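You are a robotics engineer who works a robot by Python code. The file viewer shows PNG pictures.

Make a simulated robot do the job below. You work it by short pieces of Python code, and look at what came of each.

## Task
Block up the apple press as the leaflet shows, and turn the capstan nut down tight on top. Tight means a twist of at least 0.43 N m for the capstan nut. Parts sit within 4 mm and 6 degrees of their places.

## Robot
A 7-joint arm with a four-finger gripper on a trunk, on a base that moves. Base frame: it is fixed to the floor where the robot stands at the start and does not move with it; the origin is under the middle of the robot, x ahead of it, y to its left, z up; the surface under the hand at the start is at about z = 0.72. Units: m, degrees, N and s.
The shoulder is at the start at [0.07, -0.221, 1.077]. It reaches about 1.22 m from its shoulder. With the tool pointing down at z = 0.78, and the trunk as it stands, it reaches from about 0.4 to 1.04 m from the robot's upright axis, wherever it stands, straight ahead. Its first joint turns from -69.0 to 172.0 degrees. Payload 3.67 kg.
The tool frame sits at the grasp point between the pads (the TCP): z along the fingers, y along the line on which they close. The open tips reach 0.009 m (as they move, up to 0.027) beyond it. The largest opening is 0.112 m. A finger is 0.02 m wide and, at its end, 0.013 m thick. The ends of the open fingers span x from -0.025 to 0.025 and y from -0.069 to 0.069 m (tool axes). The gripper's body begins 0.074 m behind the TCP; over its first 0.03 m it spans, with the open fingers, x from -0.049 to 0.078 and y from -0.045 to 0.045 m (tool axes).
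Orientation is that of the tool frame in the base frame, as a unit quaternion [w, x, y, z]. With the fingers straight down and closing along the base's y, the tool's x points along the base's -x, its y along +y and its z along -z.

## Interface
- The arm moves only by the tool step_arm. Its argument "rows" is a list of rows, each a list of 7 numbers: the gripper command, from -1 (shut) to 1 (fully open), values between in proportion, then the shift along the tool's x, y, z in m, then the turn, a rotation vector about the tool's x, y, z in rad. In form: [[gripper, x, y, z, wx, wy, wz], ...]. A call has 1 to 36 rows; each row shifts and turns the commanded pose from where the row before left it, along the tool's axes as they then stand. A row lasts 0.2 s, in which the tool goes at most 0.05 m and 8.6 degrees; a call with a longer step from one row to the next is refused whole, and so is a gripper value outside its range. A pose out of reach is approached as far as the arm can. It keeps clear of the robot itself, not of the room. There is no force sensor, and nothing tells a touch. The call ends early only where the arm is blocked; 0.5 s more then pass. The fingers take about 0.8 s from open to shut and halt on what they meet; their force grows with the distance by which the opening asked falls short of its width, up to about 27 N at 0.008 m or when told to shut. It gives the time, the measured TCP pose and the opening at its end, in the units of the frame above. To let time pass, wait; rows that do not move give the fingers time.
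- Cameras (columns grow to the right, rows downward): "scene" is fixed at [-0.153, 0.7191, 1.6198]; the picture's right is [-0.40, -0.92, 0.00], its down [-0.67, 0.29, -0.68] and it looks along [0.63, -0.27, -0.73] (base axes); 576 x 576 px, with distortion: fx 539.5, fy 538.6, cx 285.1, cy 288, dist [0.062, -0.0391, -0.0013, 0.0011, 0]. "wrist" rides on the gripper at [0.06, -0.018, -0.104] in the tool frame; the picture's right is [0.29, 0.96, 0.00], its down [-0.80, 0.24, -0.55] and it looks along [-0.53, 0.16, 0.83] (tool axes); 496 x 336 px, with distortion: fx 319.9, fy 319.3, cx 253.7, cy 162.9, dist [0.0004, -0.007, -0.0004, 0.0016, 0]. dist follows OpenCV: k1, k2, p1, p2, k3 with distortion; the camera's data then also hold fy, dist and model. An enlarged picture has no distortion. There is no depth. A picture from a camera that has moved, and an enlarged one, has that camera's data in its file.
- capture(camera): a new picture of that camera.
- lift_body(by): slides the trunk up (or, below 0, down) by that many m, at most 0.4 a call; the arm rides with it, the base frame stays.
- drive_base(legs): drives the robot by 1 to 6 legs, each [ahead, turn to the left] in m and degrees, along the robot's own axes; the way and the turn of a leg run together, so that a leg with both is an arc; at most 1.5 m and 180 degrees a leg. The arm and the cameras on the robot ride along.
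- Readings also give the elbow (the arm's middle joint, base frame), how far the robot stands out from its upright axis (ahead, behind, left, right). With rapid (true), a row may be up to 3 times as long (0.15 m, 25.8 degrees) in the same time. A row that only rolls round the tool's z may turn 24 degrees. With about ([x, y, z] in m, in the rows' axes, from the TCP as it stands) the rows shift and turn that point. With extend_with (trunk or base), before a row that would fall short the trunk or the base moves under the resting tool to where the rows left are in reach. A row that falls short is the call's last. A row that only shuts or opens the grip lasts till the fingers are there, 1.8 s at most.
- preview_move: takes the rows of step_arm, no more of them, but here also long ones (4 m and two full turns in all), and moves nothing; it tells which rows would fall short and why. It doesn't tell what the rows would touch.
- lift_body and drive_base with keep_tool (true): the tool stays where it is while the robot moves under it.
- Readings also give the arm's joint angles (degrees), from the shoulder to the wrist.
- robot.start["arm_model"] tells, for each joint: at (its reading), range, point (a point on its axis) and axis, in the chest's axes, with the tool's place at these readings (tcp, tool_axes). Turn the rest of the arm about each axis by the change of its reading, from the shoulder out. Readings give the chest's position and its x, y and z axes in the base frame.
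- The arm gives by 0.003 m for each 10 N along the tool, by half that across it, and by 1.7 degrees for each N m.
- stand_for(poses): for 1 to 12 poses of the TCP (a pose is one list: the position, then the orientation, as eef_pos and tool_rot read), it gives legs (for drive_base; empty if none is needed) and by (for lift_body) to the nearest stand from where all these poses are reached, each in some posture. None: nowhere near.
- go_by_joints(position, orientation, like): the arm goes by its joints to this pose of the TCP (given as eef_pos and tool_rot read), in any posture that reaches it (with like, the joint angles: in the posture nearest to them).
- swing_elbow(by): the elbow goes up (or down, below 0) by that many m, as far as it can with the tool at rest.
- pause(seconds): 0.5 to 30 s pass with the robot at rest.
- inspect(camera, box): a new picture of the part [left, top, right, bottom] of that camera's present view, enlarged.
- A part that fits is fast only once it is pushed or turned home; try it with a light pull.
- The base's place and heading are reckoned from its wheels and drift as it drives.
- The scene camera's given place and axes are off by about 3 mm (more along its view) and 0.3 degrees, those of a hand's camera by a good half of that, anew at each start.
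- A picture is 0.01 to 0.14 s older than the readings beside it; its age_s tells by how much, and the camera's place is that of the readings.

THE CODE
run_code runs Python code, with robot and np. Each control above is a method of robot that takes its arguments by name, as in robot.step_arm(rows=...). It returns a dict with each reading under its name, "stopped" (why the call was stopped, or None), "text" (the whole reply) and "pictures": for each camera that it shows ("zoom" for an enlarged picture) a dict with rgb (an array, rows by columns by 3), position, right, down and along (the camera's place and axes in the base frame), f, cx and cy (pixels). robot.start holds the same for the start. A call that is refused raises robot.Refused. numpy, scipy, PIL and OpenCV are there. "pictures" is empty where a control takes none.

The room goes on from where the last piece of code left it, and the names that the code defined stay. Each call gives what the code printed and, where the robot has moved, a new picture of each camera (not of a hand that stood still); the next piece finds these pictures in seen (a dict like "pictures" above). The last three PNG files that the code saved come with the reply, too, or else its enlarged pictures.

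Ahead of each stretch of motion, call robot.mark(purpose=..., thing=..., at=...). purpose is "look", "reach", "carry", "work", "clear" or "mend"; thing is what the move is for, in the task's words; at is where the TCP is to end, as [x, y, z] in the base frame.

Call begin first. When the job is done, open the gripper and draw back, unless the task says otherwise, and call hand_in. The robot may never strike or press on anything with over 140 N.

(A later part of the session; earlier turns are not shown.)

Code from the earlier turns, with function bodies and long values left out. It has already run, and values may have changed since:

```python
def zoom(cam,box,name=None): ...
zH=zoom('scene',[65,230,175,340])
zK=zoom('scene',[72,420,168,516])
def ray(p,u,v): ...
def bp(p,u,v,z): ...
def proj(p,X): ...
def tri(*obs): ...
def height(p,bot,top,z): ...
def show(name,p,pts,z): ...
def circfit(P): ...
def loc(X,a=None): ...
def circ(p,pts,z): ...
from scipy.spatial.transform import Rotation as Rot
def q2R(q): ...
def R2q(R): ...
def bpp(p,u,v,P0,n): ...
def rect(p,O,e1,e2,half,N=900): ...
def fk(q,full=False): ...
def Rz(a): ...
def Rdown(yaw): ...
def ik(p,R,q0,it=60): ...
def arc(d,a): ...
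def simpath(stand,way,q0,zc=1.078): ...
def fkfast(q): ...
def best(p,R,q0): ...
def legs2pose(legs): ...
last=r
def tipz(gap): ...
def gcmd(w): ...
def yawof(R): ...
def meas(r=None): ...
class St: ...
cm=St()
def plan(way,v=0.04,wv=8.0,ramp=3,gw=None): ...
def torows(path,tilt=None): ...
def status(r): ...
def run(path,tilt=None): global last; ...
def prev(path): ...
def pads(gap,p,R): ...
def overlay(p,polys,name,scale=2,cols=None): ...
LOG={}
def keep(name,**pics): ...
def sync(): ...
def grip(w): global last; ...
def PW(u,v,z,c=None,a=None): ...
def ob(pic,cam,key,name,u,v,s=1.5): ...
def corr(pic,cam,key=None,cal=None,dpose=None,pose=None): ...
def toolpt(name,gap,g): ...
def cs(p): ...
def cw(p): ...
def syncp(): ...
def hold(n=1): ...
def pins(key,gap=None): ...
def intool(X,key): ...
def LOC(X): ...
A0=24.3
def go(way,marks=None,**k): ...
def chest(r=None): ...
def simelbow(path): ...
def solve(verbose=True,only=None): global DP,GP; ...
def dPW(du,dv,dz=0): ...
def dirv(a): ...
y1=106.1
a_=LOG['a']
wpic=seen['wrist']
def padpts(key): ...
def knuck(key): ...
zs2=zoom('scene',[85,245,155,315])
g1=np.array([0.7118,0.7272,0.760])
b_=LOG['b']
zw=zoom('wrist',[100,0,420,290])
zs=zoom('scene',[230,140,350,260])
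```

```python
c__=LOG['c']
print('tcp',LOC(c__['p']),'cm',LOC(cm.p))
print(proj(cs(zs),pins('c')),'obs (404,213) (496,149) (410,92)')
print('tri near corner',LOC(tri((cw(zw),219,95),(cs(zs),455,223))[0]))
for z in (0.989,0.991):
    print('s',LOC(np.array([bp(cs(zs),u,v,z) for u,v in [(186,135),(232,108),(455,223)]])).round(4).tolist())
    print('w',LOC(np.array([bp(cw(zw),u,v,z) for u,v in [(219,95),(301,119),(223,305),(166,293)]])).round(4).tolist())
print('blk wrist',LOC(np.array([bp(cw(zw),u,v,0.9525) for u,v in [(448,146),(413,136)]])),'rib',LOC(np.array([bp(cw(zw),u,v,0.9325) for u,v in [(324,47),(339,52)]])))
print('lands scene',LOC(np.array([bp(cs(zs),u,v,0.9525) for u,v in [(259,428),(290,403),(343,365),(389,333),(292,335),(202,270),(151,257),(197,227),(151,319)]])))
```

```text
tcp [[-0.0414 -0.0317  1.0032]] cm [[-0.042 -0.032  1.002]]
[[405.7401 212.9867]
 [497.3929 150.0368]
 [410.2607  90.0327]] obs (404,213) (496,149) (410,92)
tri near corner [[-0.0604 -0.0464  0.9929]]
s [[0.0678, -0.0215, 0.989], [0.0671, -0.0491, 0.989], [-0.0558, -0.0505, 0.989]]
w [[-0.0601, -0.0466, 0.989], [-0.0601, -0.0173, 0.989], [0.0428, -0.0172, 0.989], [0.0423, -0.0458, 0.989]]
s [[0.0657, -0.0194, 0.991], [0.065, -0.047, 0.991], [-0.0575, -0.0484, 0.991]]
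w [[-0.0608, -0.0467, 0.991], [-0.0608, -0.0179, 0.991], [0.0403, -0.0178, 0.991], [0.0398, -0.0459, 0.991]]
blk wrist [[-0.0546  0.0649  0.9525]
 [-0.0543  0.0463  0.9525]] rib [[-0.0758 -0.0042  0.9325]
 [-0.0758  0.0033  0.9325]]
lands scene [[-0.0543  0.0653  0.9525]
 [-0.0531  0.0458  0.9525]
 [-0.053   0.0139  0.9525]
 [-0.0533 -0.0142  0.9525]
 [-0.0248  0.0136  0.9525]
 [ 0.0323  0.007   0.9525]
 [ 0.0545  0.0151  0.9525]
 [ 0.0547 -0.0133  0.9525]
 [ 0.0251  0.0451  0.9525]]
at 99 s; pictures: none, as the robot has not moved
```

```python
p1=cm.p+dPW(-0.0012,0.0018,0)
run(plan([(p1+[0,0,-0.007],24.3,0),(p1+[0,0,-0.0205],24.3,0)],v=0.006,ramp=2))
zw=zoom('wrist',[100,0,420,290]);zs=zoom('scene',[230,140,350,260])
keep('d',zw=zw,zs=zs)
```

```text
t 100.3 pos [0.6139 0.3331 0.9902] err mm [1.2 1.6 8.7] yaw 24.6 rot err [-0.49 -0.46  0.3 ] gap 0.0299 q [149.0, 7.1, -2.8, 128.7, -14.8, -20.5, 37.8] stopped None
at 100 s; pictures: scene, wrist, 188_zoom.png, 189_zoom.png
```

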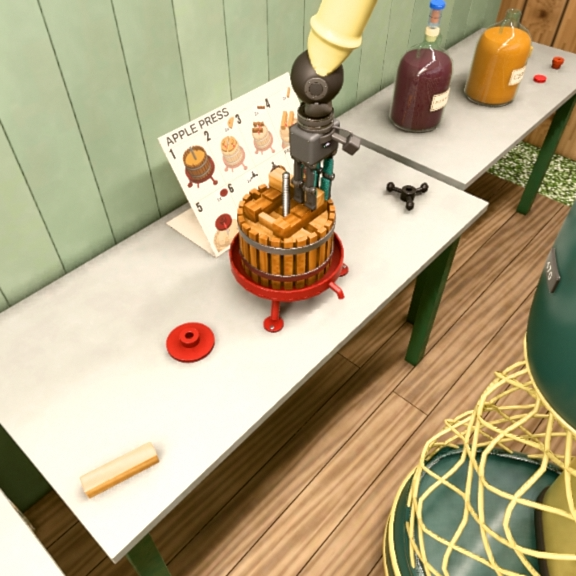

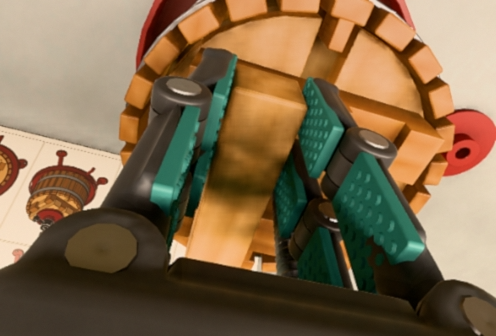

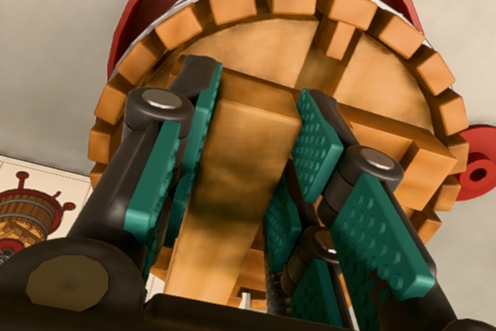

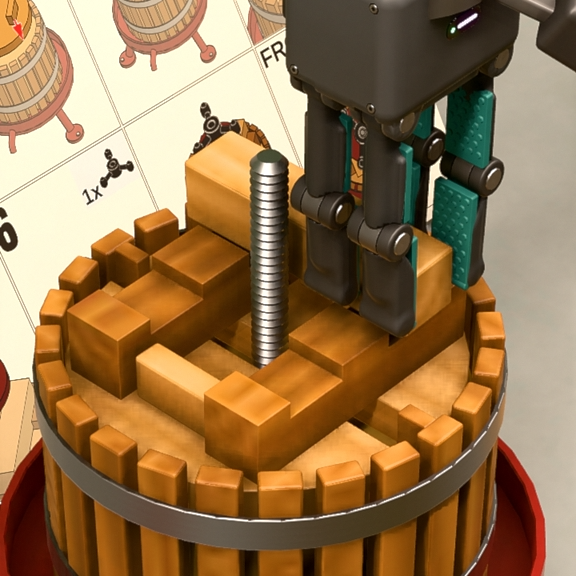

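```python
d_=LOG['d']
z1=zoom('scene',[296,185,336,225]);z2=zoom('scene',[255,160,300,205]);z3=zoom('wrist',[200,30,350,130])
print(LOC(np.array([bp(cs(zs),u,v,0.9525) for u,v in [(188,222),(450,305)]])))
print(LOC(np.array([bp(cs(zs),u,v,0.980) for u,v in [(186,159),(231,131),(453,249)]])))
```

```text
[[ 0.06   -0.0132  0.9525]
 [-0.0599 -0.0452  0.9525]]
[[ 0.0649 -0.0181  0.98  ]
 [ 0.0648 -0.046   0.98  ]
 [-0.059  -0.0462  0.98  ]]
at 100 s; pictures: 191_zoom.png, 192_zoom.png, 193_zoom.png
```

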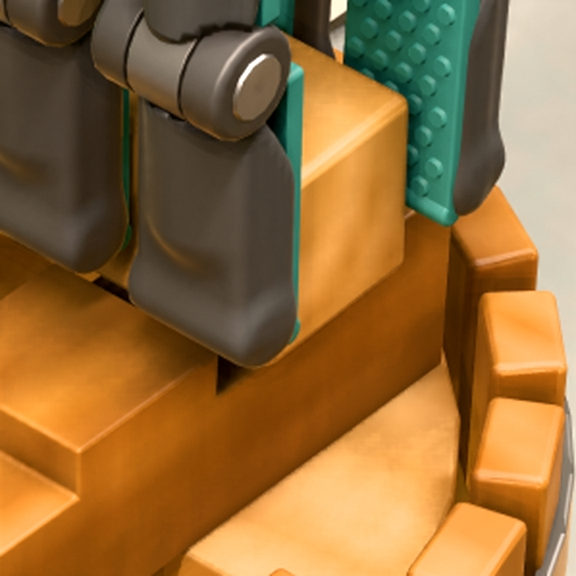

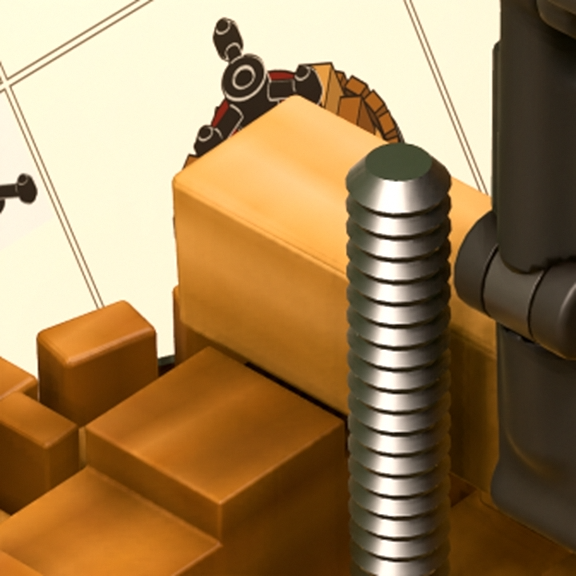

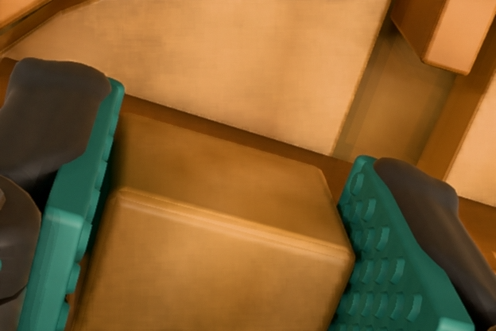

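```python
def boxl(u0,u1,v0,v1,z0,z1):
    c=lambda u,v,z:PW(u,v,z)
    top=[c(u0,v0,z1),c(u1,v0,z1),c(u1,v1,z1),c(u0,v1,z1),c(u0,v0,z1)]
    bot=[c(u0,v0,z0),c(u0,v1,z0),c(u1,v1,z0)]
    return [np.array(top),np.array(bot)]+[np.array([c(u,v,z0),c(u,v,z1)]) for u,v in[(u0,v0),(u0,v1),(u1,v1)]]
print('far land',LOC(np.array([bp(cs(z2),u,v,0.9525) for u,v in [(209,347),(344,422),(221,504),(86,428)]])))
print('near land',LOC(np.array([bp(cs(z1),u,v,0.9525) for u,v in [(217,353),(79,451),(72,274)]])))
print('bar bottom far',LOC(np.array([bp(cs(z2),u,v,0.9525) for u,v in [(180,326),(247,362),(345,414)]])))
print('bar bottom near',LOC(np.array([bp(cs(z1),u,v,0.9525) for u,v in [(404,262),(300,343),(100,275)]])))
polys=boxl(-0.0605,0.0635,-0.0465,-0.0165,0.9525,0.9805)
overlay(cs(z1),polys,'o1.png');overlay(cs(z2),polys,'o2.png')
```

```text
far land [[ 0.0551 -0.0145  0.9525]
 [ 0.0256 -0.0147  0.9525]
 [ 0.0255  0.0138  0.9525]
 [ 0.0548  0.0141  0.9525]]
near land [[-0.053  -0.0144  0.9525]
 [-0.053   0.014   0.9525]
 [-0.0269 -0.014   0.9525]]
bar bottom far [[ 0.0624 -0.0154  0.9525]
 [ 0.0478 -0.0157  0.9525]
 [ 0.0269 -0.0163  0.9525]]
bar bottom near [[-0.0591 -0.047   0.9525]
 [-0.06   -0.0237  0.9525]
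 [-0.0299 -0.0164  0.9525]]
at 100 s; pictures: o1.png, o2.png
```

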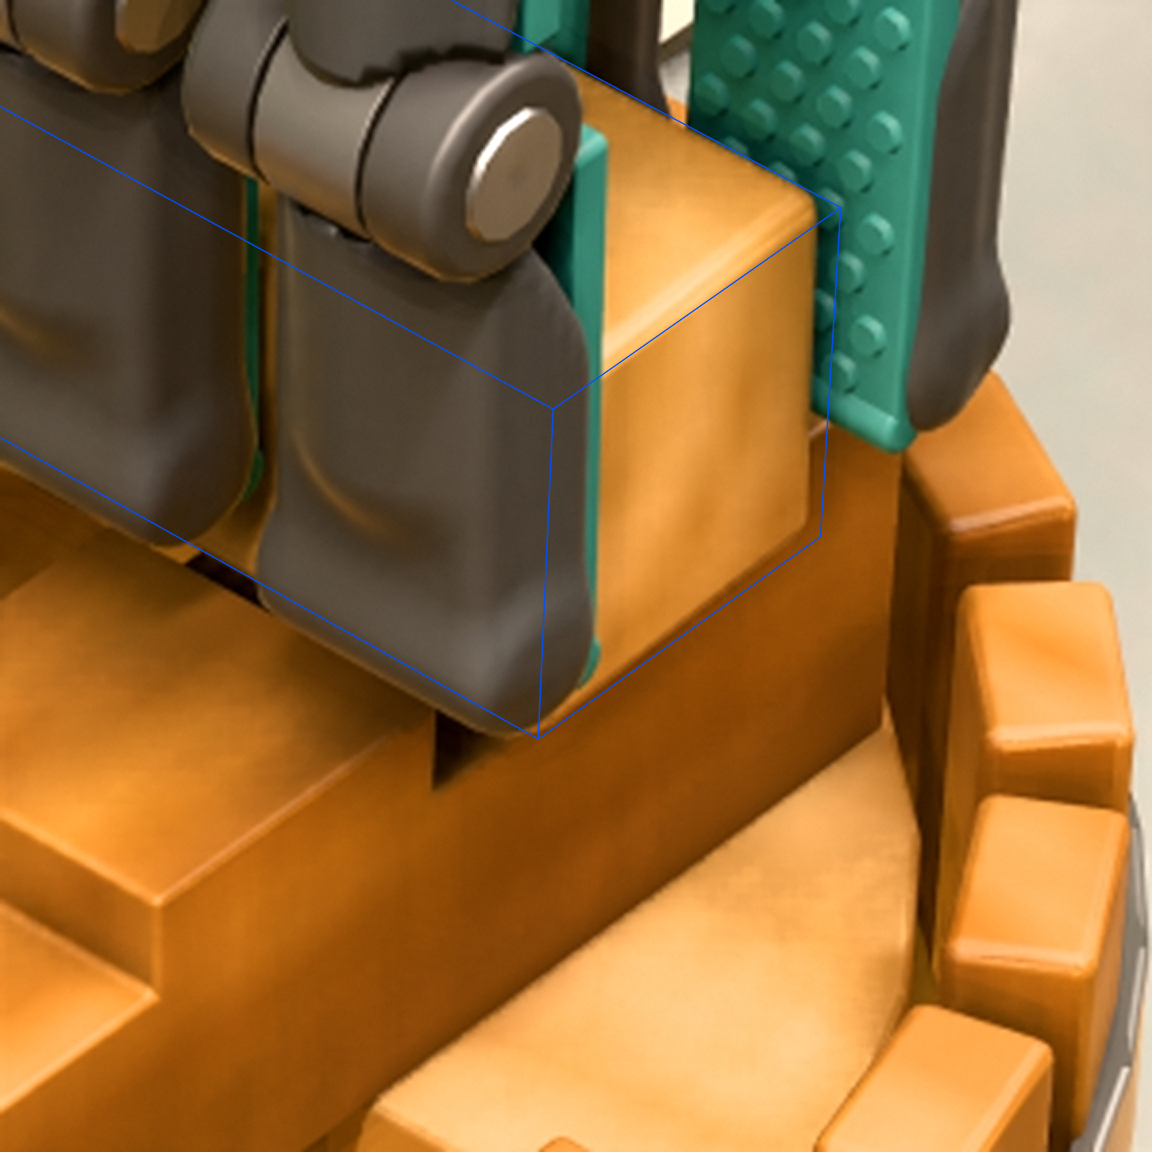

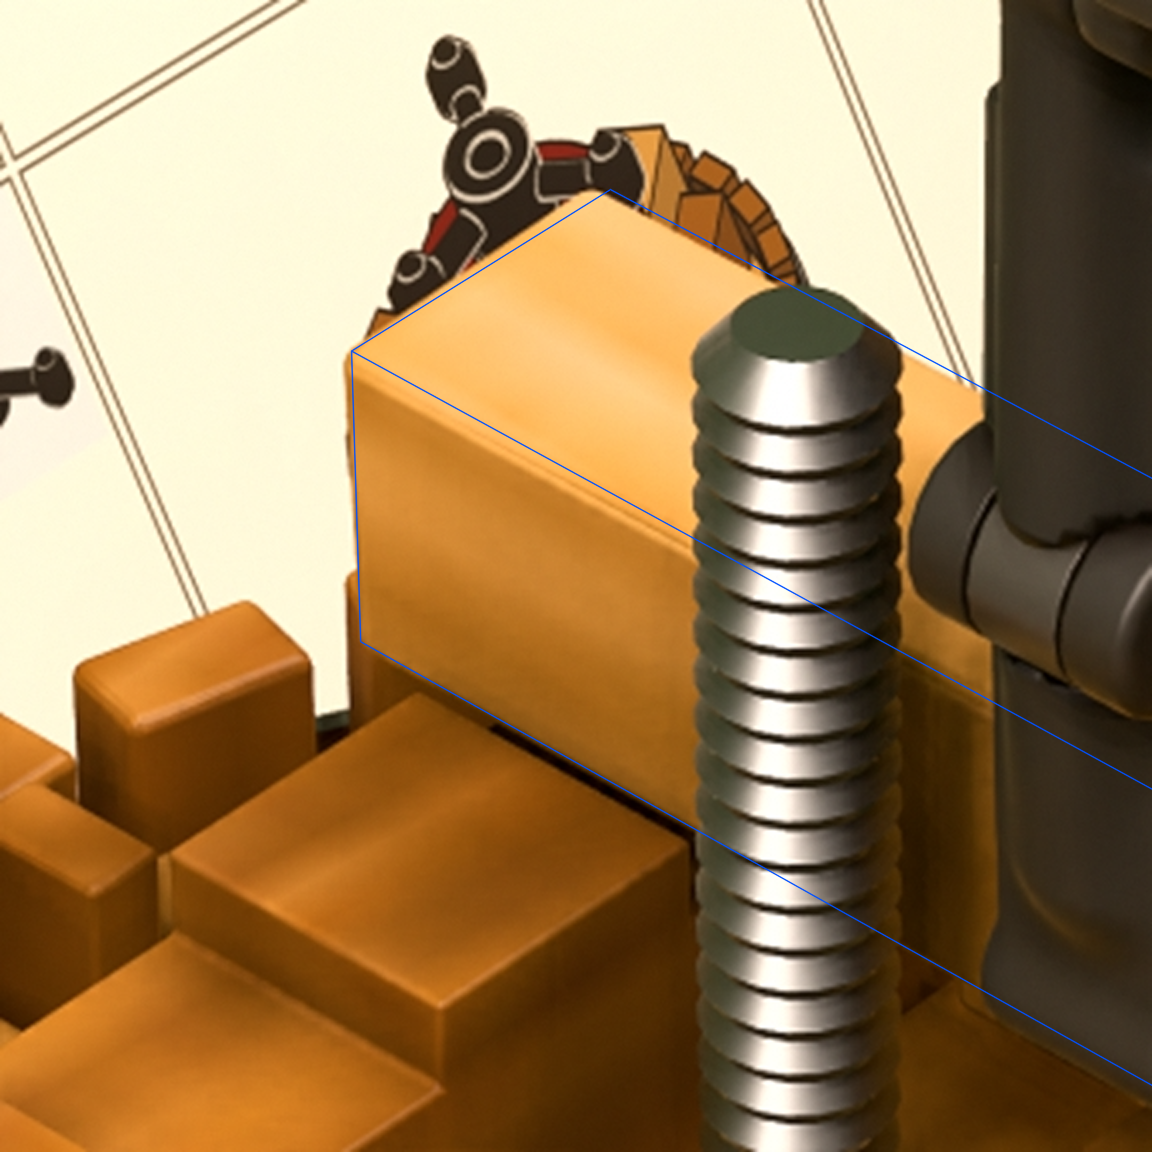

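```python
robot.mark(purpose='mend',thing='first bar',at=list(map(float,PW(-0.043,-0.029,0.983))))
p0_=cm.p.copy()
run([(p0_+[0,0,0.005],24.3,0),(p0_+[0,0,0.009],24.3,0),(p0_+dPW(-0.0006,0.0012,0.0098),24.3,0)])
z1=zoom('scene',[296,185,336,225]);z2=zoom('scene',[255,160,300,205])
polys=boxl(-0.061,0.063,-0.0453,-0.0153,0.9535,0.9815)
overlay(cs(z1),polys,'o1.png');overlay(cs(z2),polys,'o2.png')
```

```text
t 101.3 pos [0.6122 0.3323 0.9925] err mm [ 0.5 -0.   1.2] yaw 24.13 rot err [-0.14  0.09 -0.17] gap 0.0299 q [149.3, 7.4, -2.7, 129.0, -14.4, -20.6, 37.9] stopped None
at 101 s; pictures: scene, wrist, o1.png, o2.png
```

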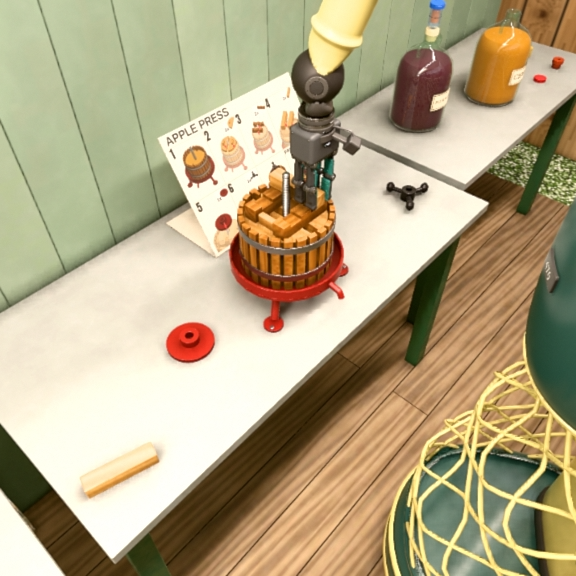

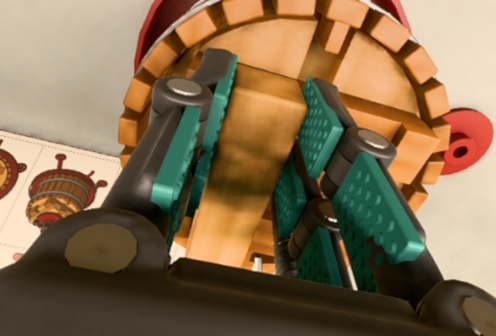

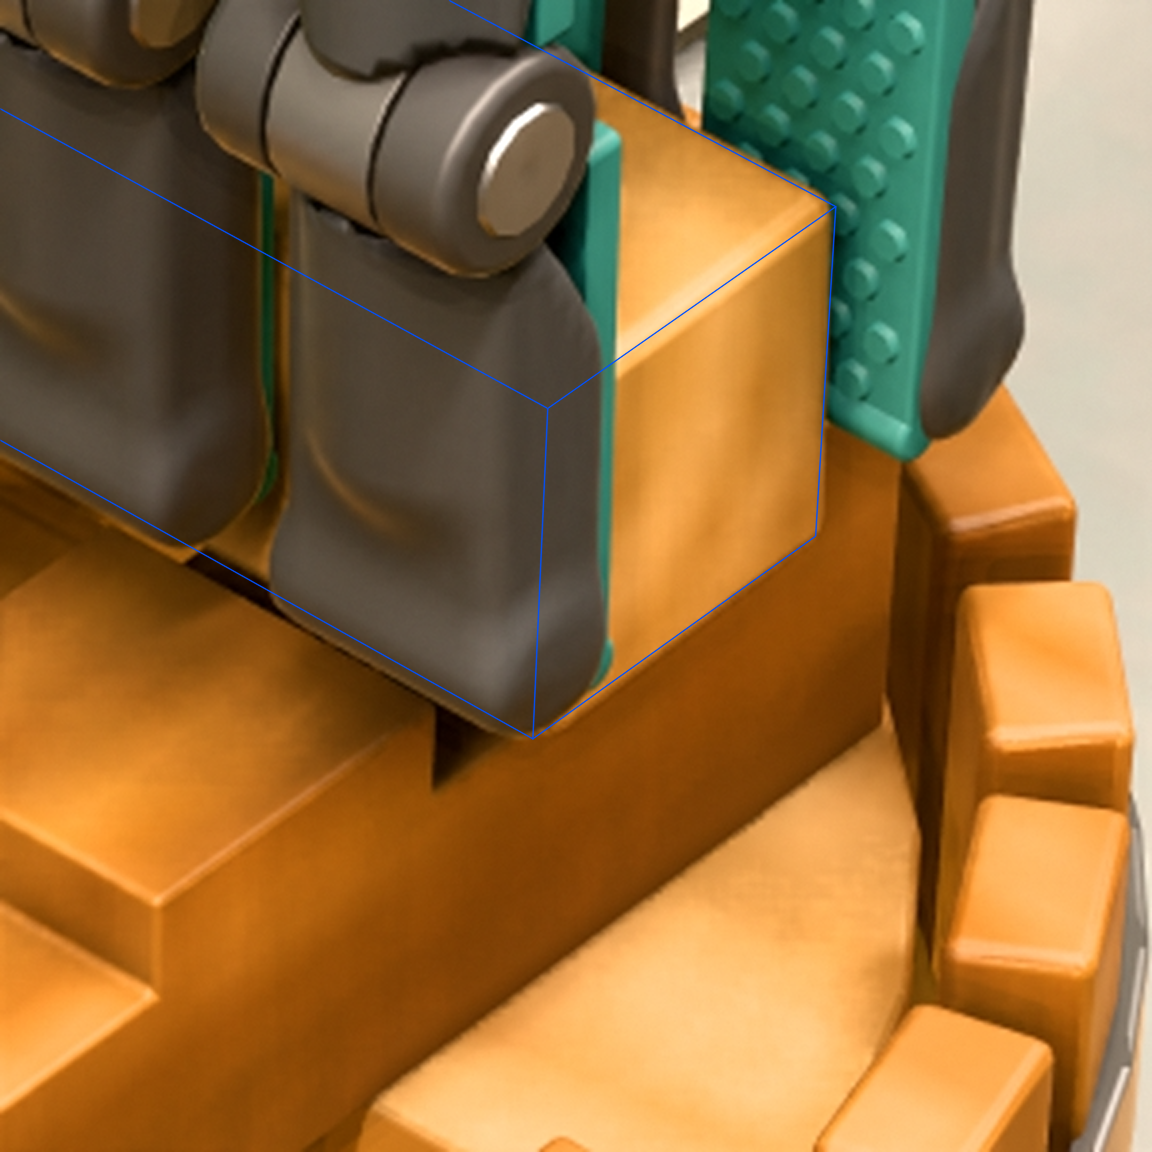

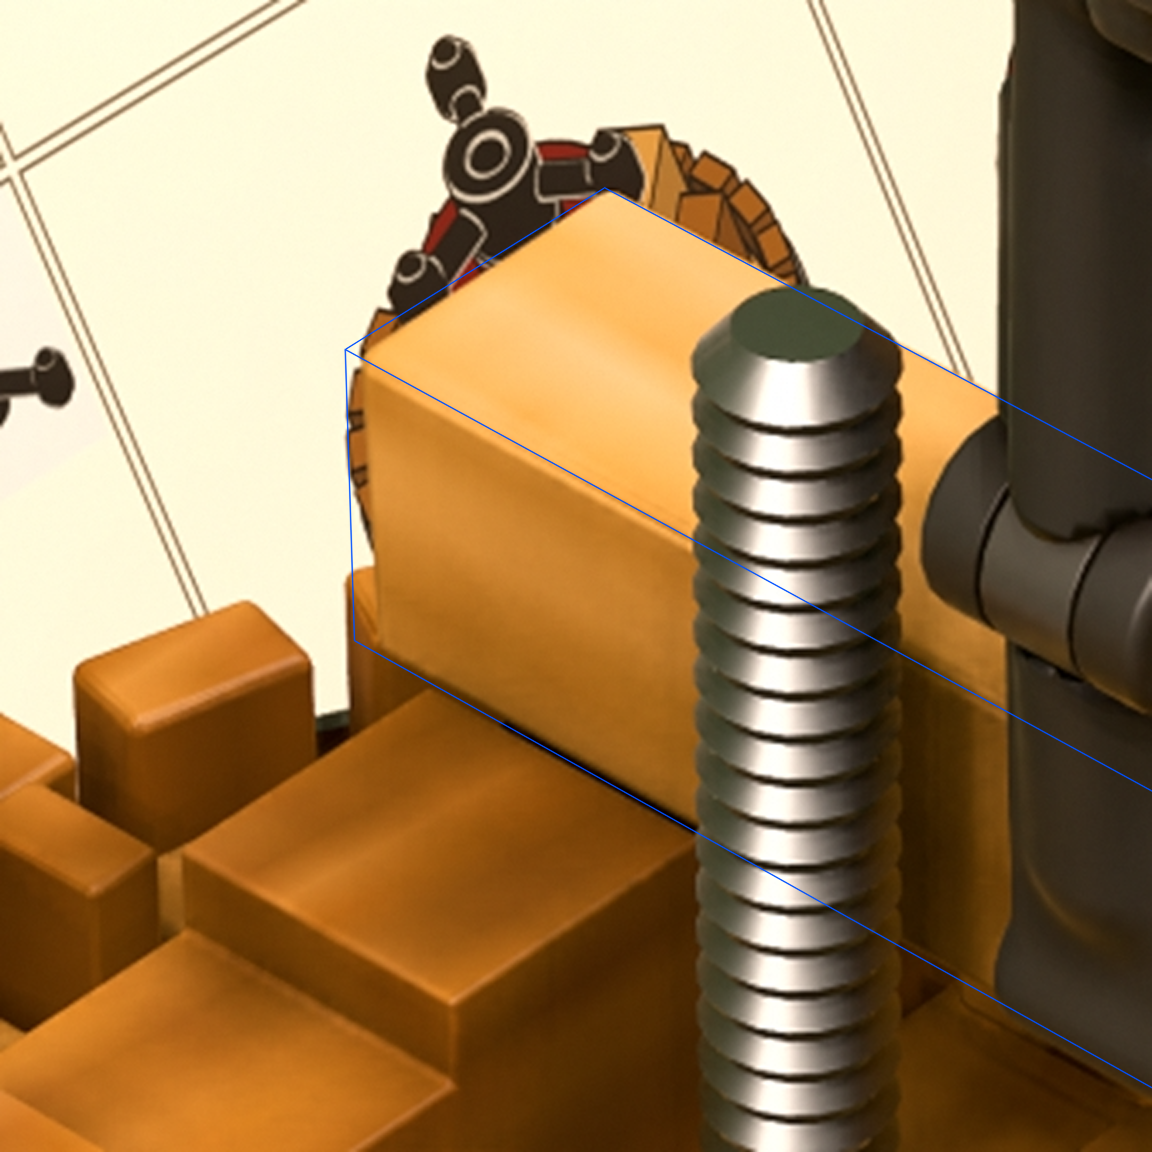

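```python
p0_=cm.p.copy()
run([(p0_+dPW(0,0.0016,0),24.45,0),(p0_+dPW(0,0.0016,-0.001),24.45,0),(p0_+dPW(0,0.0016,-0.005),24.45,0)])
z1=zoom('scene',[296,185,336,225]);z2=zoom('scene',[255,160,300,205])
polys=boxl(-0.062,0.062,-0.0452,-0.0152,0.9485,0.9765)
overlay(cs(z1),polys,'o1.png');overlay(cs(z2),polys,'o2.png')
```

```text
t 102.2 pos [0.6132 0.3345 0.9909] err mm [2.2 0.7 4.6] yaw 24.6 rot err [0.22 0.05 0.15] gap 0.0299 q [149.2, 7.5, -2.6, 128.9, -14.5, -20.4, 37.6] stopped None
at 102 s; pictures: scene, wrist, o1.png, o2.png
```

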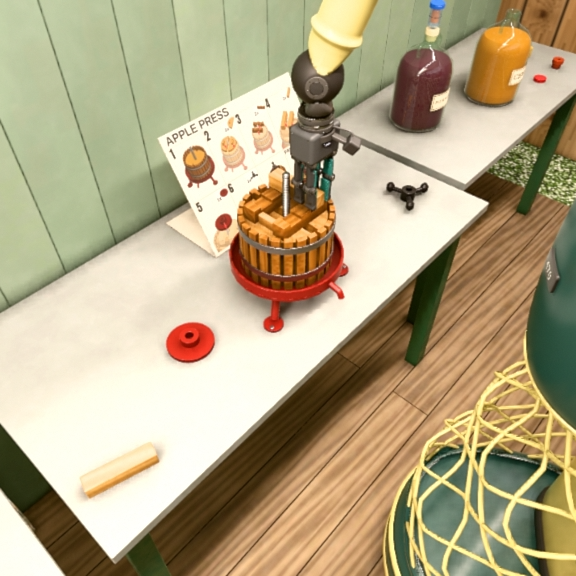

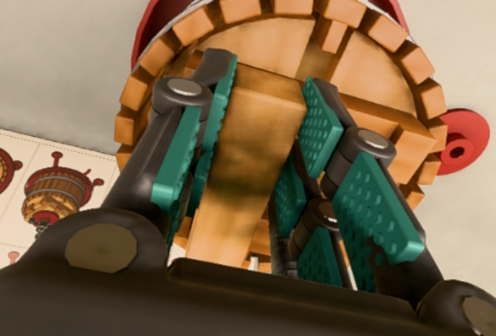

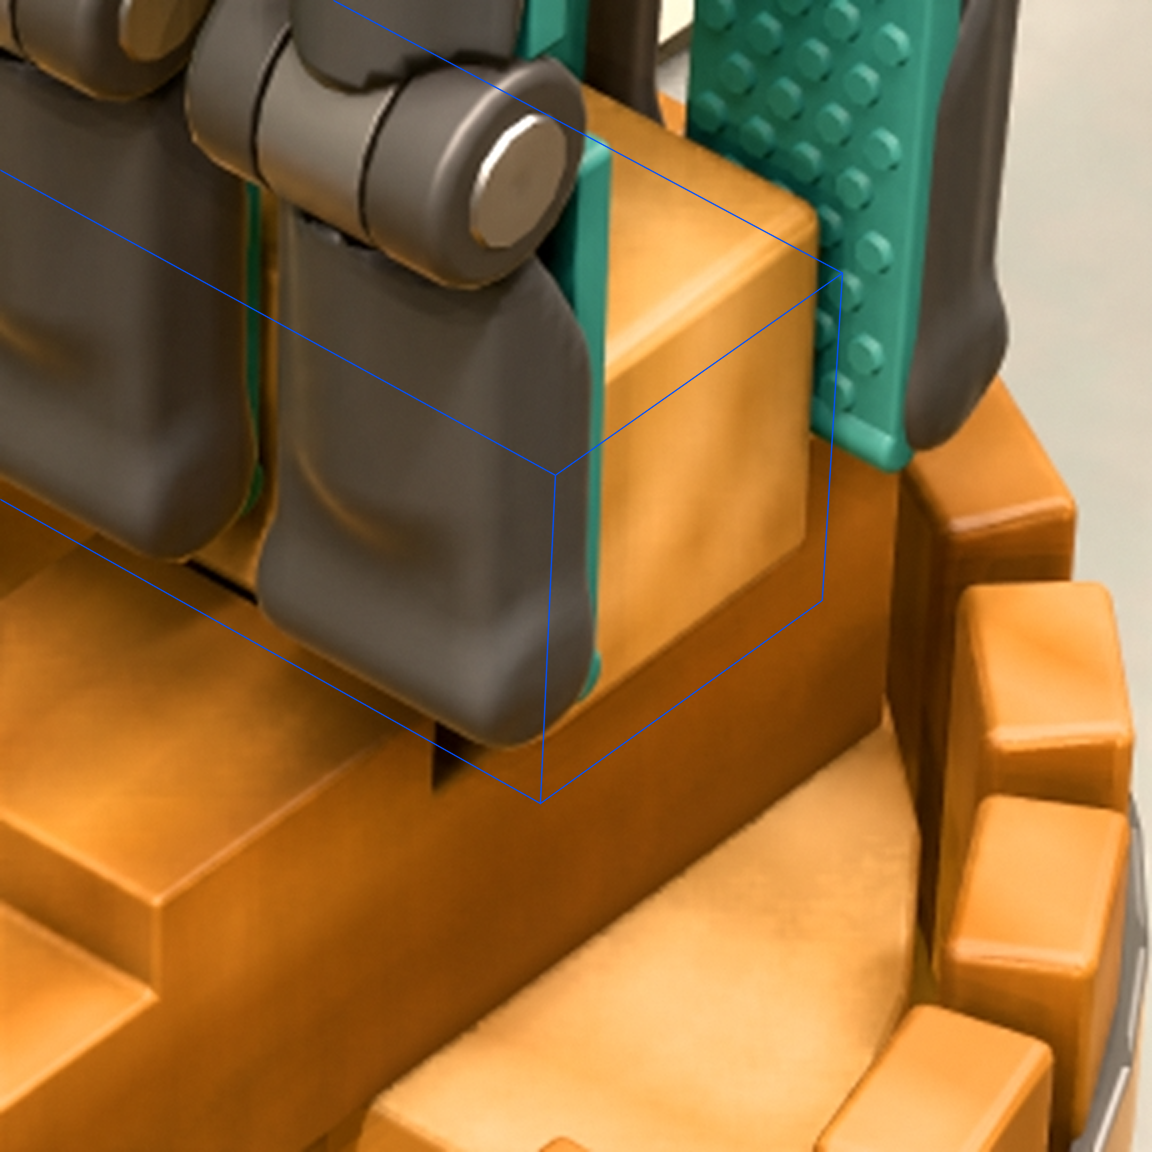

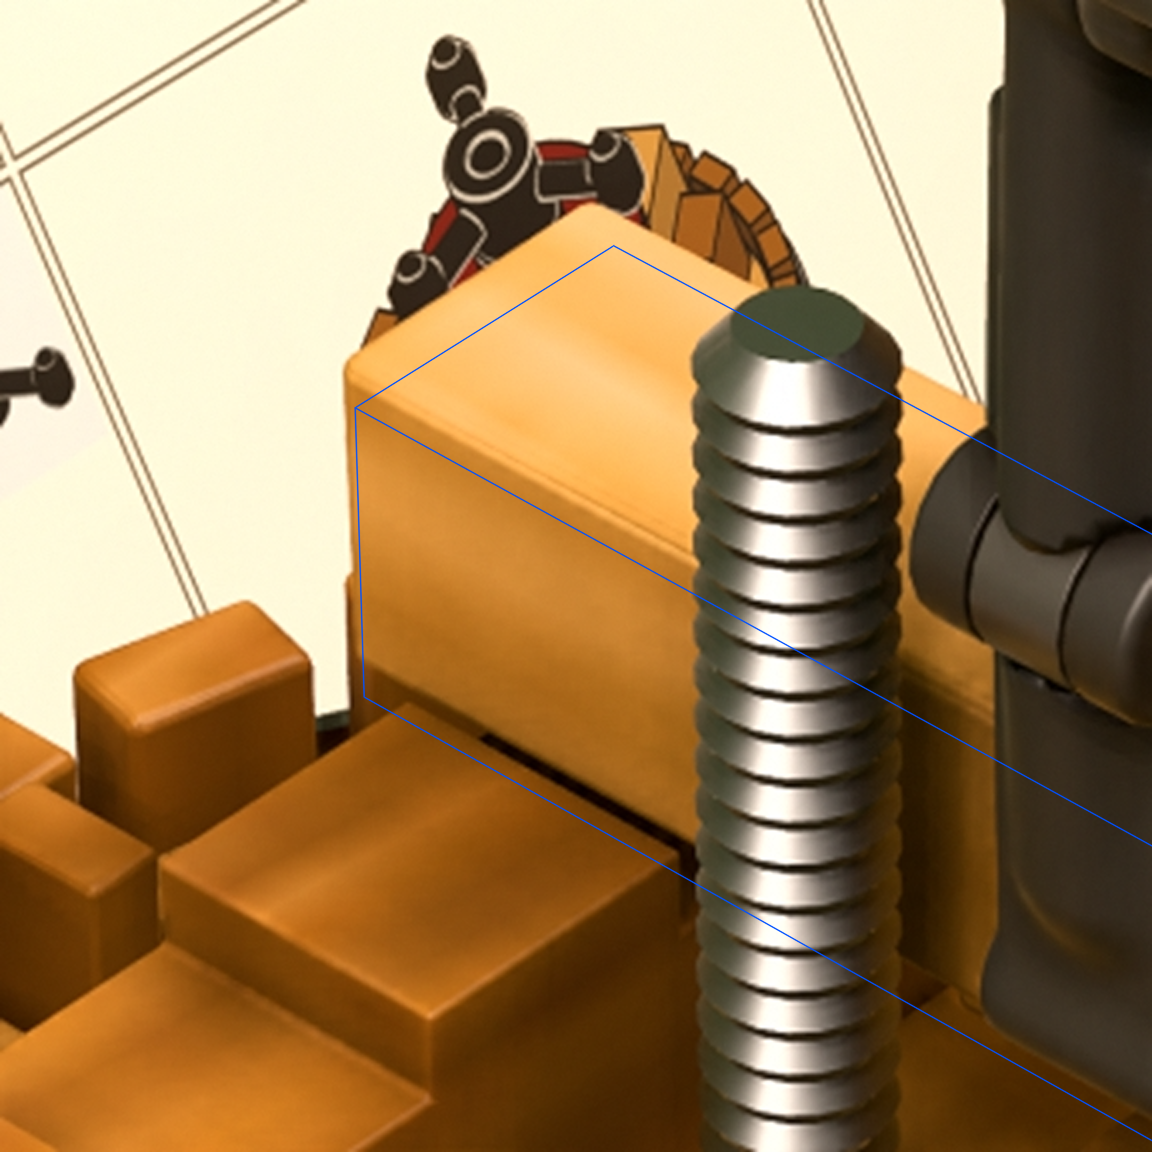

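```python
z4=zoom('scene',[268,200,316,248]);z5=zoom('scene',[240,180,288,228]);z6=zoom('wrist',[170,170,330,278])
```

```text
at 102 s; pictures: 202_zoom.png, 203_zoom.png, 204_zoom.png
```

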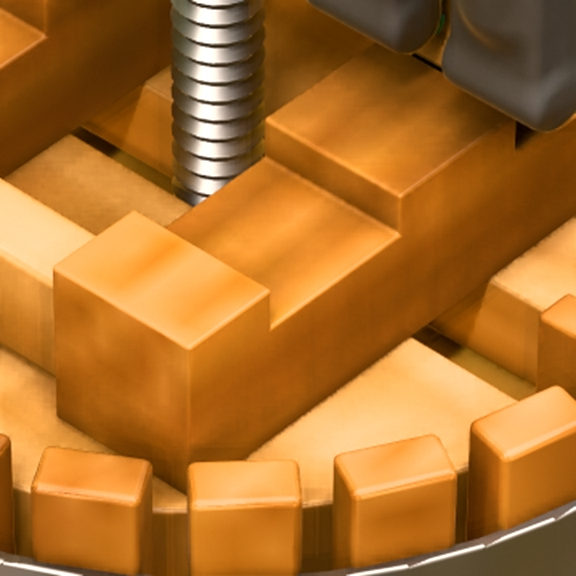

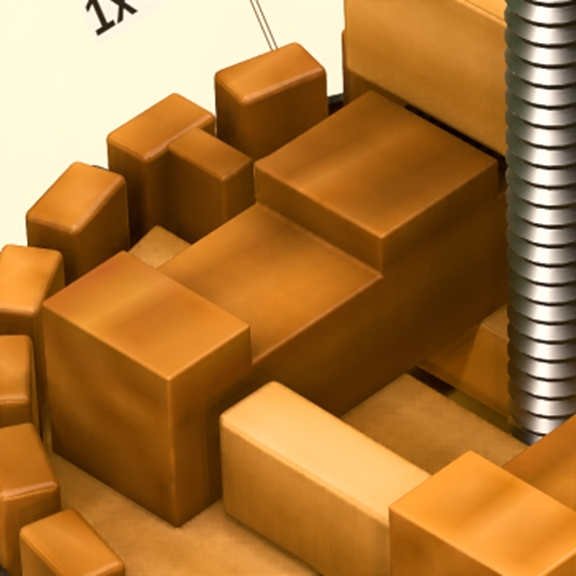

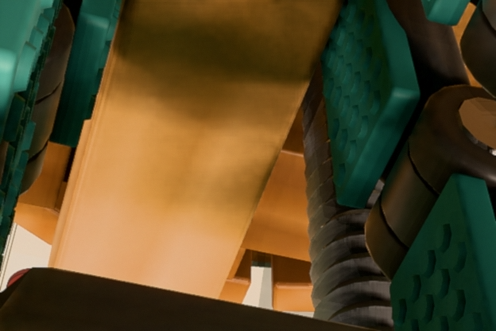

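```python
print('near top',LOC(np.array([bp(cs(z4),u,v,0.9525) for u,v in [(53,270),(189,348),(270,292),(135,211),(399,197),(265,119),(516,118),(377,43)]])))
print('near floor',LOC(np.array([bp(cs(z4),u,v,0.9445) for u,v in [(271,331),(400,236),(266,157),(516,150)]])))
print('far top',LOC(np.array([bp(cs(z5),u,v,0.9525) for u,v in [(42,301),(169,378),(250,326),(124,251),(382,237),(255,164),(499,160),(373,90)]])))
print('far floor',LOC(np.array([bp(cs(z5),u,v,0.9445) for u,v in [(252,363),(382,277),(257,202),(499,196)]])))
```

```text
near top [[-0.0241  0.0653  0.9525]
 [-0.0531  0.0646  0.9525]
 [-0.0533  0.0459  0.9525]
 [-0.0237  0.0457  0.9525]
 [-0.0528  0.0143  0.9525]
 [-0.0234  0.0142  0.9525]
 [-0.0535 -0.0137  0.9525]
 [-0.0236 -0.0131  0.9525]]
near floor [[-0.0536  0.0459  0.9445]
 [-0.0531  0.0142  0.9445]
 [-0.0234  0.014   0.9445]
 [-0.0526 -0.0152  0.9445]]
far top [[ 0.0551  0.0654  0.9525]
 [ 0.0253  0.0655  0.9525]
 [ 0.0251  0.0469  0.9525]
 [ 0.0546  0.0469  0.9525]
 [ 0.0254  0.0151  0.9525]
 [ 0.0551  0.0151  0.9525]
 [ 0.0253 -0.0135  0.9525]
 [ 0.0547 -0.0134  0.9525]]
far floor [[ 0.0253  0.0467  0.9445]
 [ 0.0252  0.0156  0.9445]
 [ 0.0551  0.0151  0.9445]
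 [ 0.0258 -0.0139  0.9445]]
at 102 s; pictures: none, as the robot has not moved
```

```python
def runposes(poses,yaw_end=None):
    global last
    p,R=cm.p.copy(),cm.R.copy();rows=[]
    for pp,Rn,w in poses:
        rows.append([gcmd(w)]+list(map(float,R.T@(pp-p)))+list(map(float,Rot.from_matrix(R.T@Rn).as_rotvec())));p,R=np.array(pp),Rn
    r=robot.step_arm(rows=rows);last=r;cm.p,cm.R,cm.w=p,R,poses[-1][2]
    if yaw_end is not None: cm.yaw=yaw_end
    status(r)
    if r['stopped']: print(r['text']);raise RuntimeError('stopped')
    return r
U=dirv(A0)
def barpose(Pb,phi,yaw,zb=0.038,w=0.0):
    R=Rot.from_rotvec(U*np.radians(phi)).as_matrix()@Rdown(yaw);return (Pb-R@np.array([0,0,zb]),R,w)
Pb0=cm.p+cm.R@np.array([0,0,0.038])+np.array([0,0,0.0034])
seq=[(0,0.0,2),(0,-0.0007,4),(-0.0011,-0.0007,4),(-0.0022,-0.0007,4),(-0.0022,-0.002,4),(-0.002,-0.004,3)]
runposes([barpose(Pb0+dPW(0,dv,dz),ph,24.45) for dv,dz,ph in seq])
z1=zoom('scene',[296,185,336,225]);z2=zoom('scene',[255,160,300,205])
```

```text
t 103.8 pos [0.6138 0.3306 0.9863] err mm [1.1 0.4 0.7] yaw 24.6 rot err [-0.08  0.04  0.15] gap 0.0299 q [149.2, 10.2, -2.8, 129.6, -14.9, -18.3, 36.3] stopped None
at 104 s; pictures: scene, wrist, 206_zoom.png, 207_zoom.png
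```

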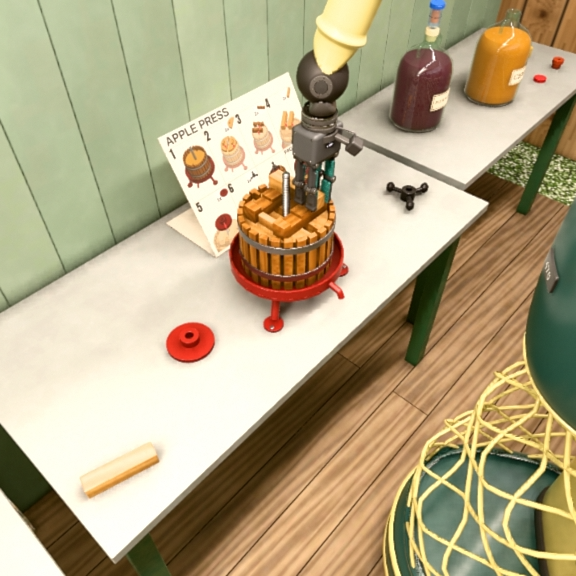

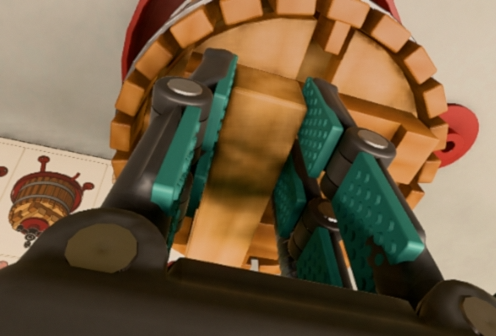

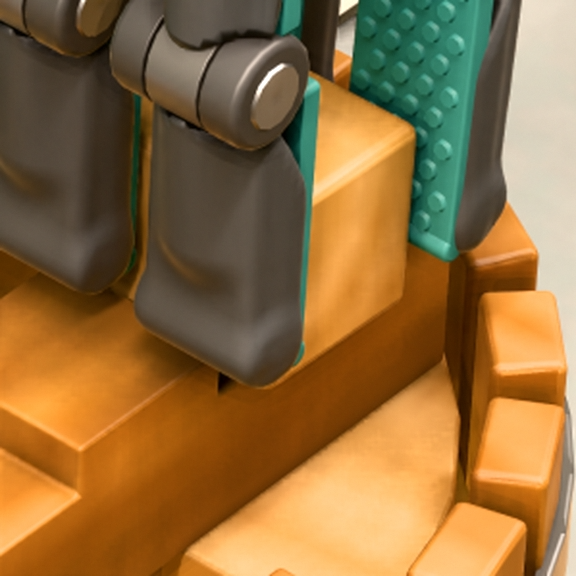

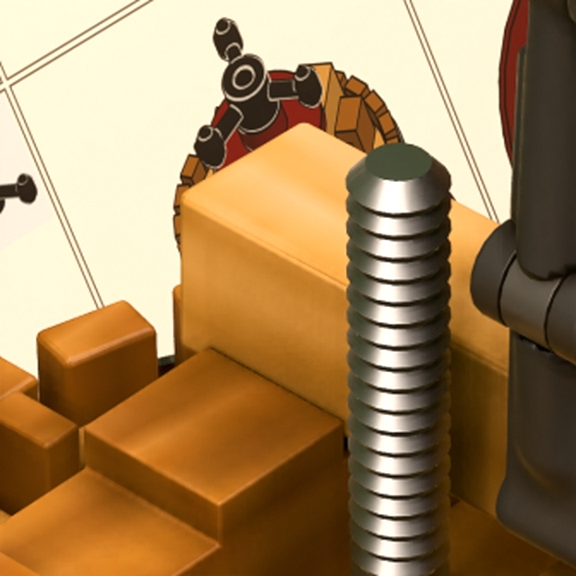

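```python
runposes([barpose(Pb0+dPW(0,dv,dz),ph,24.45) for dv,dz,ph in [(-0.0017,-0.0062,1.5),(-0.0013,-0.0082,0)]],24.45)
robot.mark(purpose='clear',thing='first bar',at=list(map(float,PW(-0.046,-0.03,1.01))))
grip(0.038)
zs=zoom('scene',[230,140,350,260]);zw=zoom('wrist',[100,0,420,290])
```

```text
t 104.5 pos [0.6123 0.3337 0.9843] err mm [0.8 1.1 2.8] yaw 24.71 rot err [ 0.14 -0.09  0.26] gap 0.0299 q [148.3, 7.3, -2.8, 128.9, -14.5, -19.3, 37.4] stopped None
t 105.3 pos [0.613  0.3336 0.9818] err mm [1.5 1.  0.3] yaw 24.37 rot err [-0.02  0.11 -0.08] gap 0.0375 q [148.2, 7.3, -2.8, 128.8, -14.3, -19.6, 37.5] stopped None
at 105 s; pictures: scene, wrist, 211_zoom.png, 212_zoom.png
```

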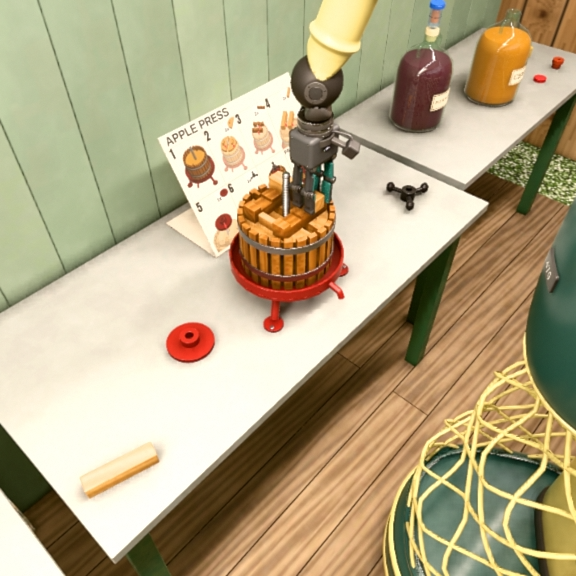

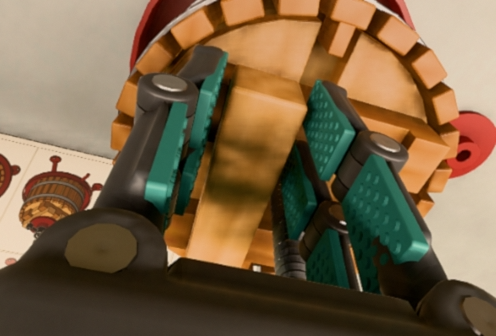

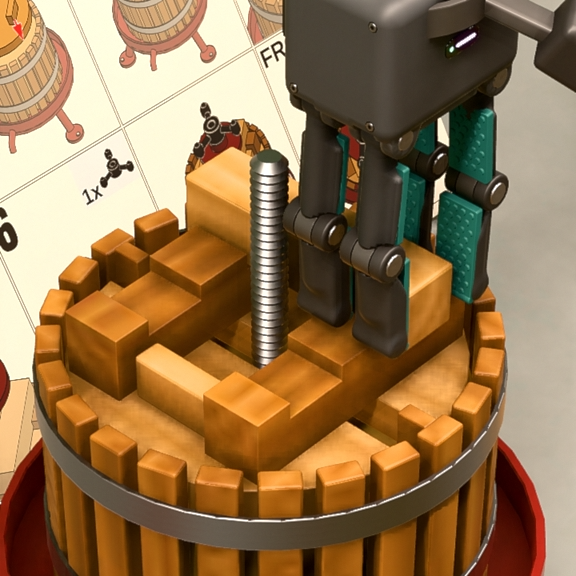

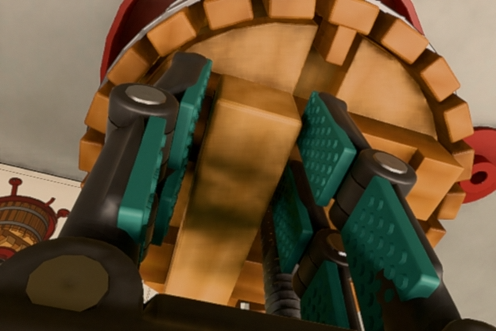

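```python
b2=show('bar2',cs(zK),[(49,342),(79,429),(505,209),(469,130)],0.7468).mean(0)
y2=97.9;g2=b2-0.042*dirv(y2);g2[2]=0.7595;print(g2)
cm.p=cm.p+np.array([0.0008,0.0006,0.0006])
robot.mark(purpose='reach',thing='second bar',at=list(map(float,g2)))
l0=LOC(cm.p)[0]
pa=plan([(PW(l0[0]-0.002,l0[1],1.005),24.45,0.038),(PW(-0.075,-0.015,1.025),27,0.04),(PW(-0.11,0.2,0.97),62,0.05),((g2[0]+0.004,g2[1]-0.01,0.86),95,0.052),((g2[0],g2[1],0.80),y2,0.052)],v=0.035)
simelbow(pa)
run(pa)
zw=zoom('wrist',[100,0,420,290]);zs=zoom('scene',[60,370,200,510]);zp=zoom('scene',[230,150,350,270])
keep('e',zw=zw,zs=zs)
```

```text
bar2
[[0.3371 0.8793 0.7468]
 [0.3088 0.8756 0.7468]
 [0.326  0.7532 0.7468]
 [0.3542 0.757  0.7468]]
  sides [(np.float64(0.1236), np.float64(98.0)), (np.float64(0.0285), np.float64(-172.4)), (np.float64(0.1235), np.float64(-82.0)), (np.float64(0.0284), np.float64(7.5))] mean [0.3315 0.8163 0.7468]
[0.3373 0.7747 0.7595]
0 [149.   7.  -3. 129. -14. -21.  37.] 0.0 [0.509  0.1589 1.6518]
4 [152.   2.   7. 131. -15. -22.  36.] 0.0 [0.4586 0.1742 1.6677]
8 [143.  -3.  17. 120. -20. -25.  30.] 0.0 [0.4495 0.2572 1.6204]
12 [134.  -9.  24. 106. -23. -31.  23.] 0.0 [0.4348 0.3309 1.559 ]
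16 [123. -14.  29.  88. -27. -39.  15.] 0.0 [0.4189 0.3977 1.4736]
20 [111. -18.  28.  75. -30. -41.   8.] 0.0 [0.409  0.4433 1.3735]
21 [110. -18.  27.  74. -31. -41.   8.] 0.0 [0.4088 0.4457 1.3657]
t 110.2 pos [0.3375 0.7732 0.8001] err mm [ 0.2 -1.5  0.1] yaw 97.7 rot err [-0.18  0.31 -0.2 ] gap 0.0517 q [109.5, -16.3, 30.0, 74.4, -35.4, -41.9, 10.1] stopped None
at 110 s; pictures: scene, wrist, 215_zoom.png, 216_zoom.png, 217_zoom.png
```

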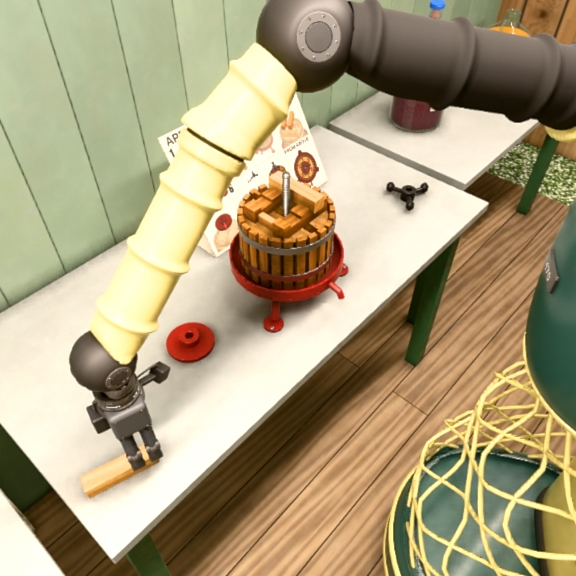

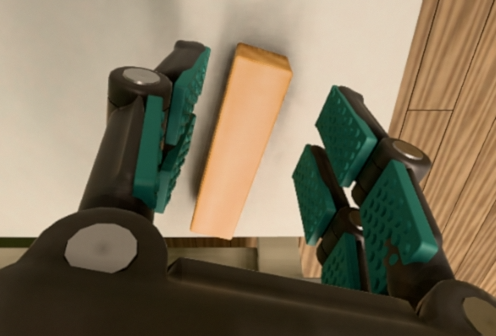

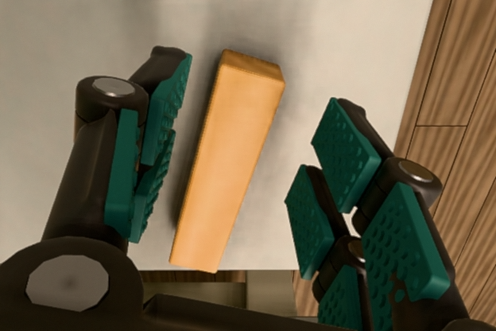

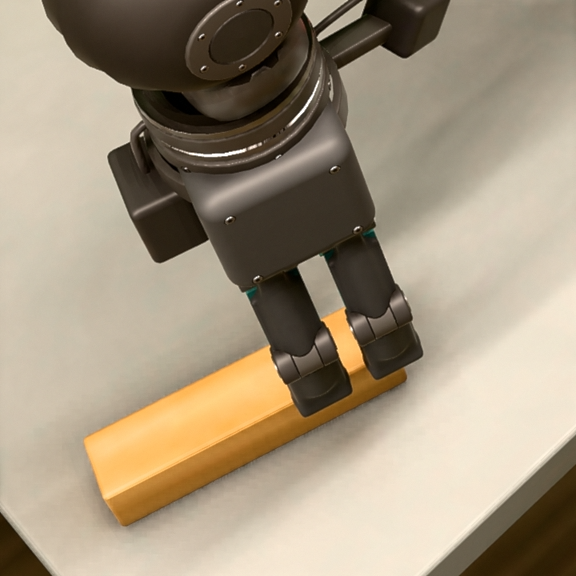

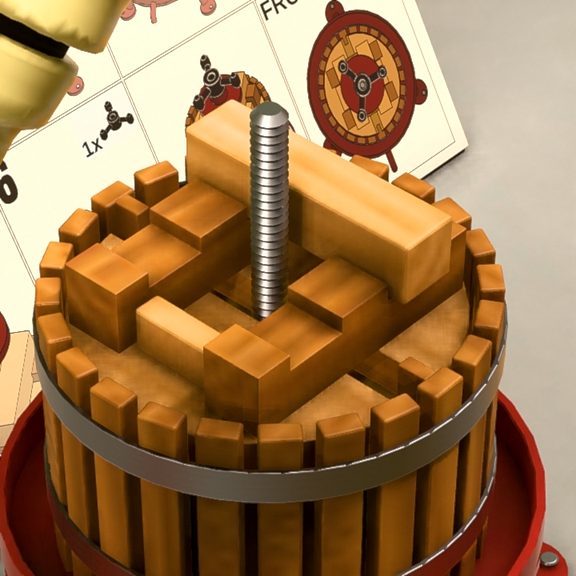

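```python
zp5=zp;e_=LOG['e']
print('bar1 top',LOC(np.array([bp(cs(zp),u,v,0.9715) for u,v in [(186,127),(233,99),(453,215),(407,249)]])),'bottom',LOC(bp(cs(zp),404,305,0.9445)))
print('blocks',LOC(np.array([bp(cs(zp),u,v,0.9525) for u,v in [(204,347),(258,381),(65,265),(116,295),(342,317),(200,238)]])))
X=np.array([bp(cw(zw),u,v,0.7468) for u,v in [(220,61),(285,81),(216,273),(169,264)]]);print(X.mean(0),intool(X,'e'))
```

```text
bar1 top [[ 0.0656 -0.0185  0.9715]
 [ 0.0648 -0.047   0.9715]
 [-0.0579 -0.0482  0.9715]
 [-0.0585 -0.0184  0.9715]] bottom [[-0.0599 -0.0164  0.9445]]
blocks [[-0.0243  0.0652  0.9525]
 [-0.0543  0.0659  0.9525]
 [ 0.0544  0.066   0.9525]
 [ 0.0249  0.0657  0.9525]
 [-0.0525  0.014   0.9525]
 [ 0.0256  0.0153  0.9525]]
[0.3338 0.8163 0.7468] [[ 0.0186 -0.0177  0.0532]
 [ 0.0185  0.0114  0.0534]
 [-0.1049  0.0128  0.0531]
 [-0.1055 -0.0162  0.0529]]
at 110 s; pictures: none, as the robot has not moved
```

```python
p1=cm.p+e_['R']@np.array([-0.0012,-0.0028,0]);p1[2]=0.7595;y2=98.3
run(plan([(p1+[0,0,0.02],y2,0.048),(p1,y2,0.045)],v=0.015))
grip(0.0);run(hold(1))
robot.mark(purpose='carry',thing='second bar',at=list(map(float,PW(-0.042,0.030,0.984))))
run(plan([(p1+[0,0,0.04],y2,0.0)],v=0.02))
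zw=zoom('wrist',[100,0,420,290]);zs=zoom('scene',[50,370,190,510])
keep('f',zw=zw,zs=zs)
```

```text
t 111.9 pos [0.3404 0.7764 0.7602] err mm [0.5 0.2 0.7] yaw 98.03 rot err [-0.1   0.24 -0.27] gap 0.0448 q [105.3, -16.6, 29.1, 71.6, -37.7, -41.0, 10.5] stopped None
t 112.7 pos [0.3405 0.7765 0.7602] err mm [0.6 0.3 0.7] yaw 98.03 rot err [-0.1   0.24 -0.27] gap 0.0301 q [105.2, -16.6, 29.1, 71.6, -37.7, -41.0, 10.5] stopped None
t 113.0 pos [0.3405 0.7766 0.7602] err mm [0.6 0.4 0.7] yaw 98.03 rot err [-0.1   0.24 -0.27] gap 0.0301 q [105.2, -16.7, 29.1, 71.6, -37.7, -41.0, 10.5] stopped None
t 114.3 pos [0.339  0.7744 0.7984] err mm [-0.9 -1.8 -1.1] yaw 98.03 rot err [-0.1   0.24 -0.27] gap 0.0301 q [108.7, -15.4, 31.1, 74.0, -37.7, -42.5, 10.9] stopped None
at 114 s; pictures: scene, wrist, 223_zoom.png, 224_zoom.png
```

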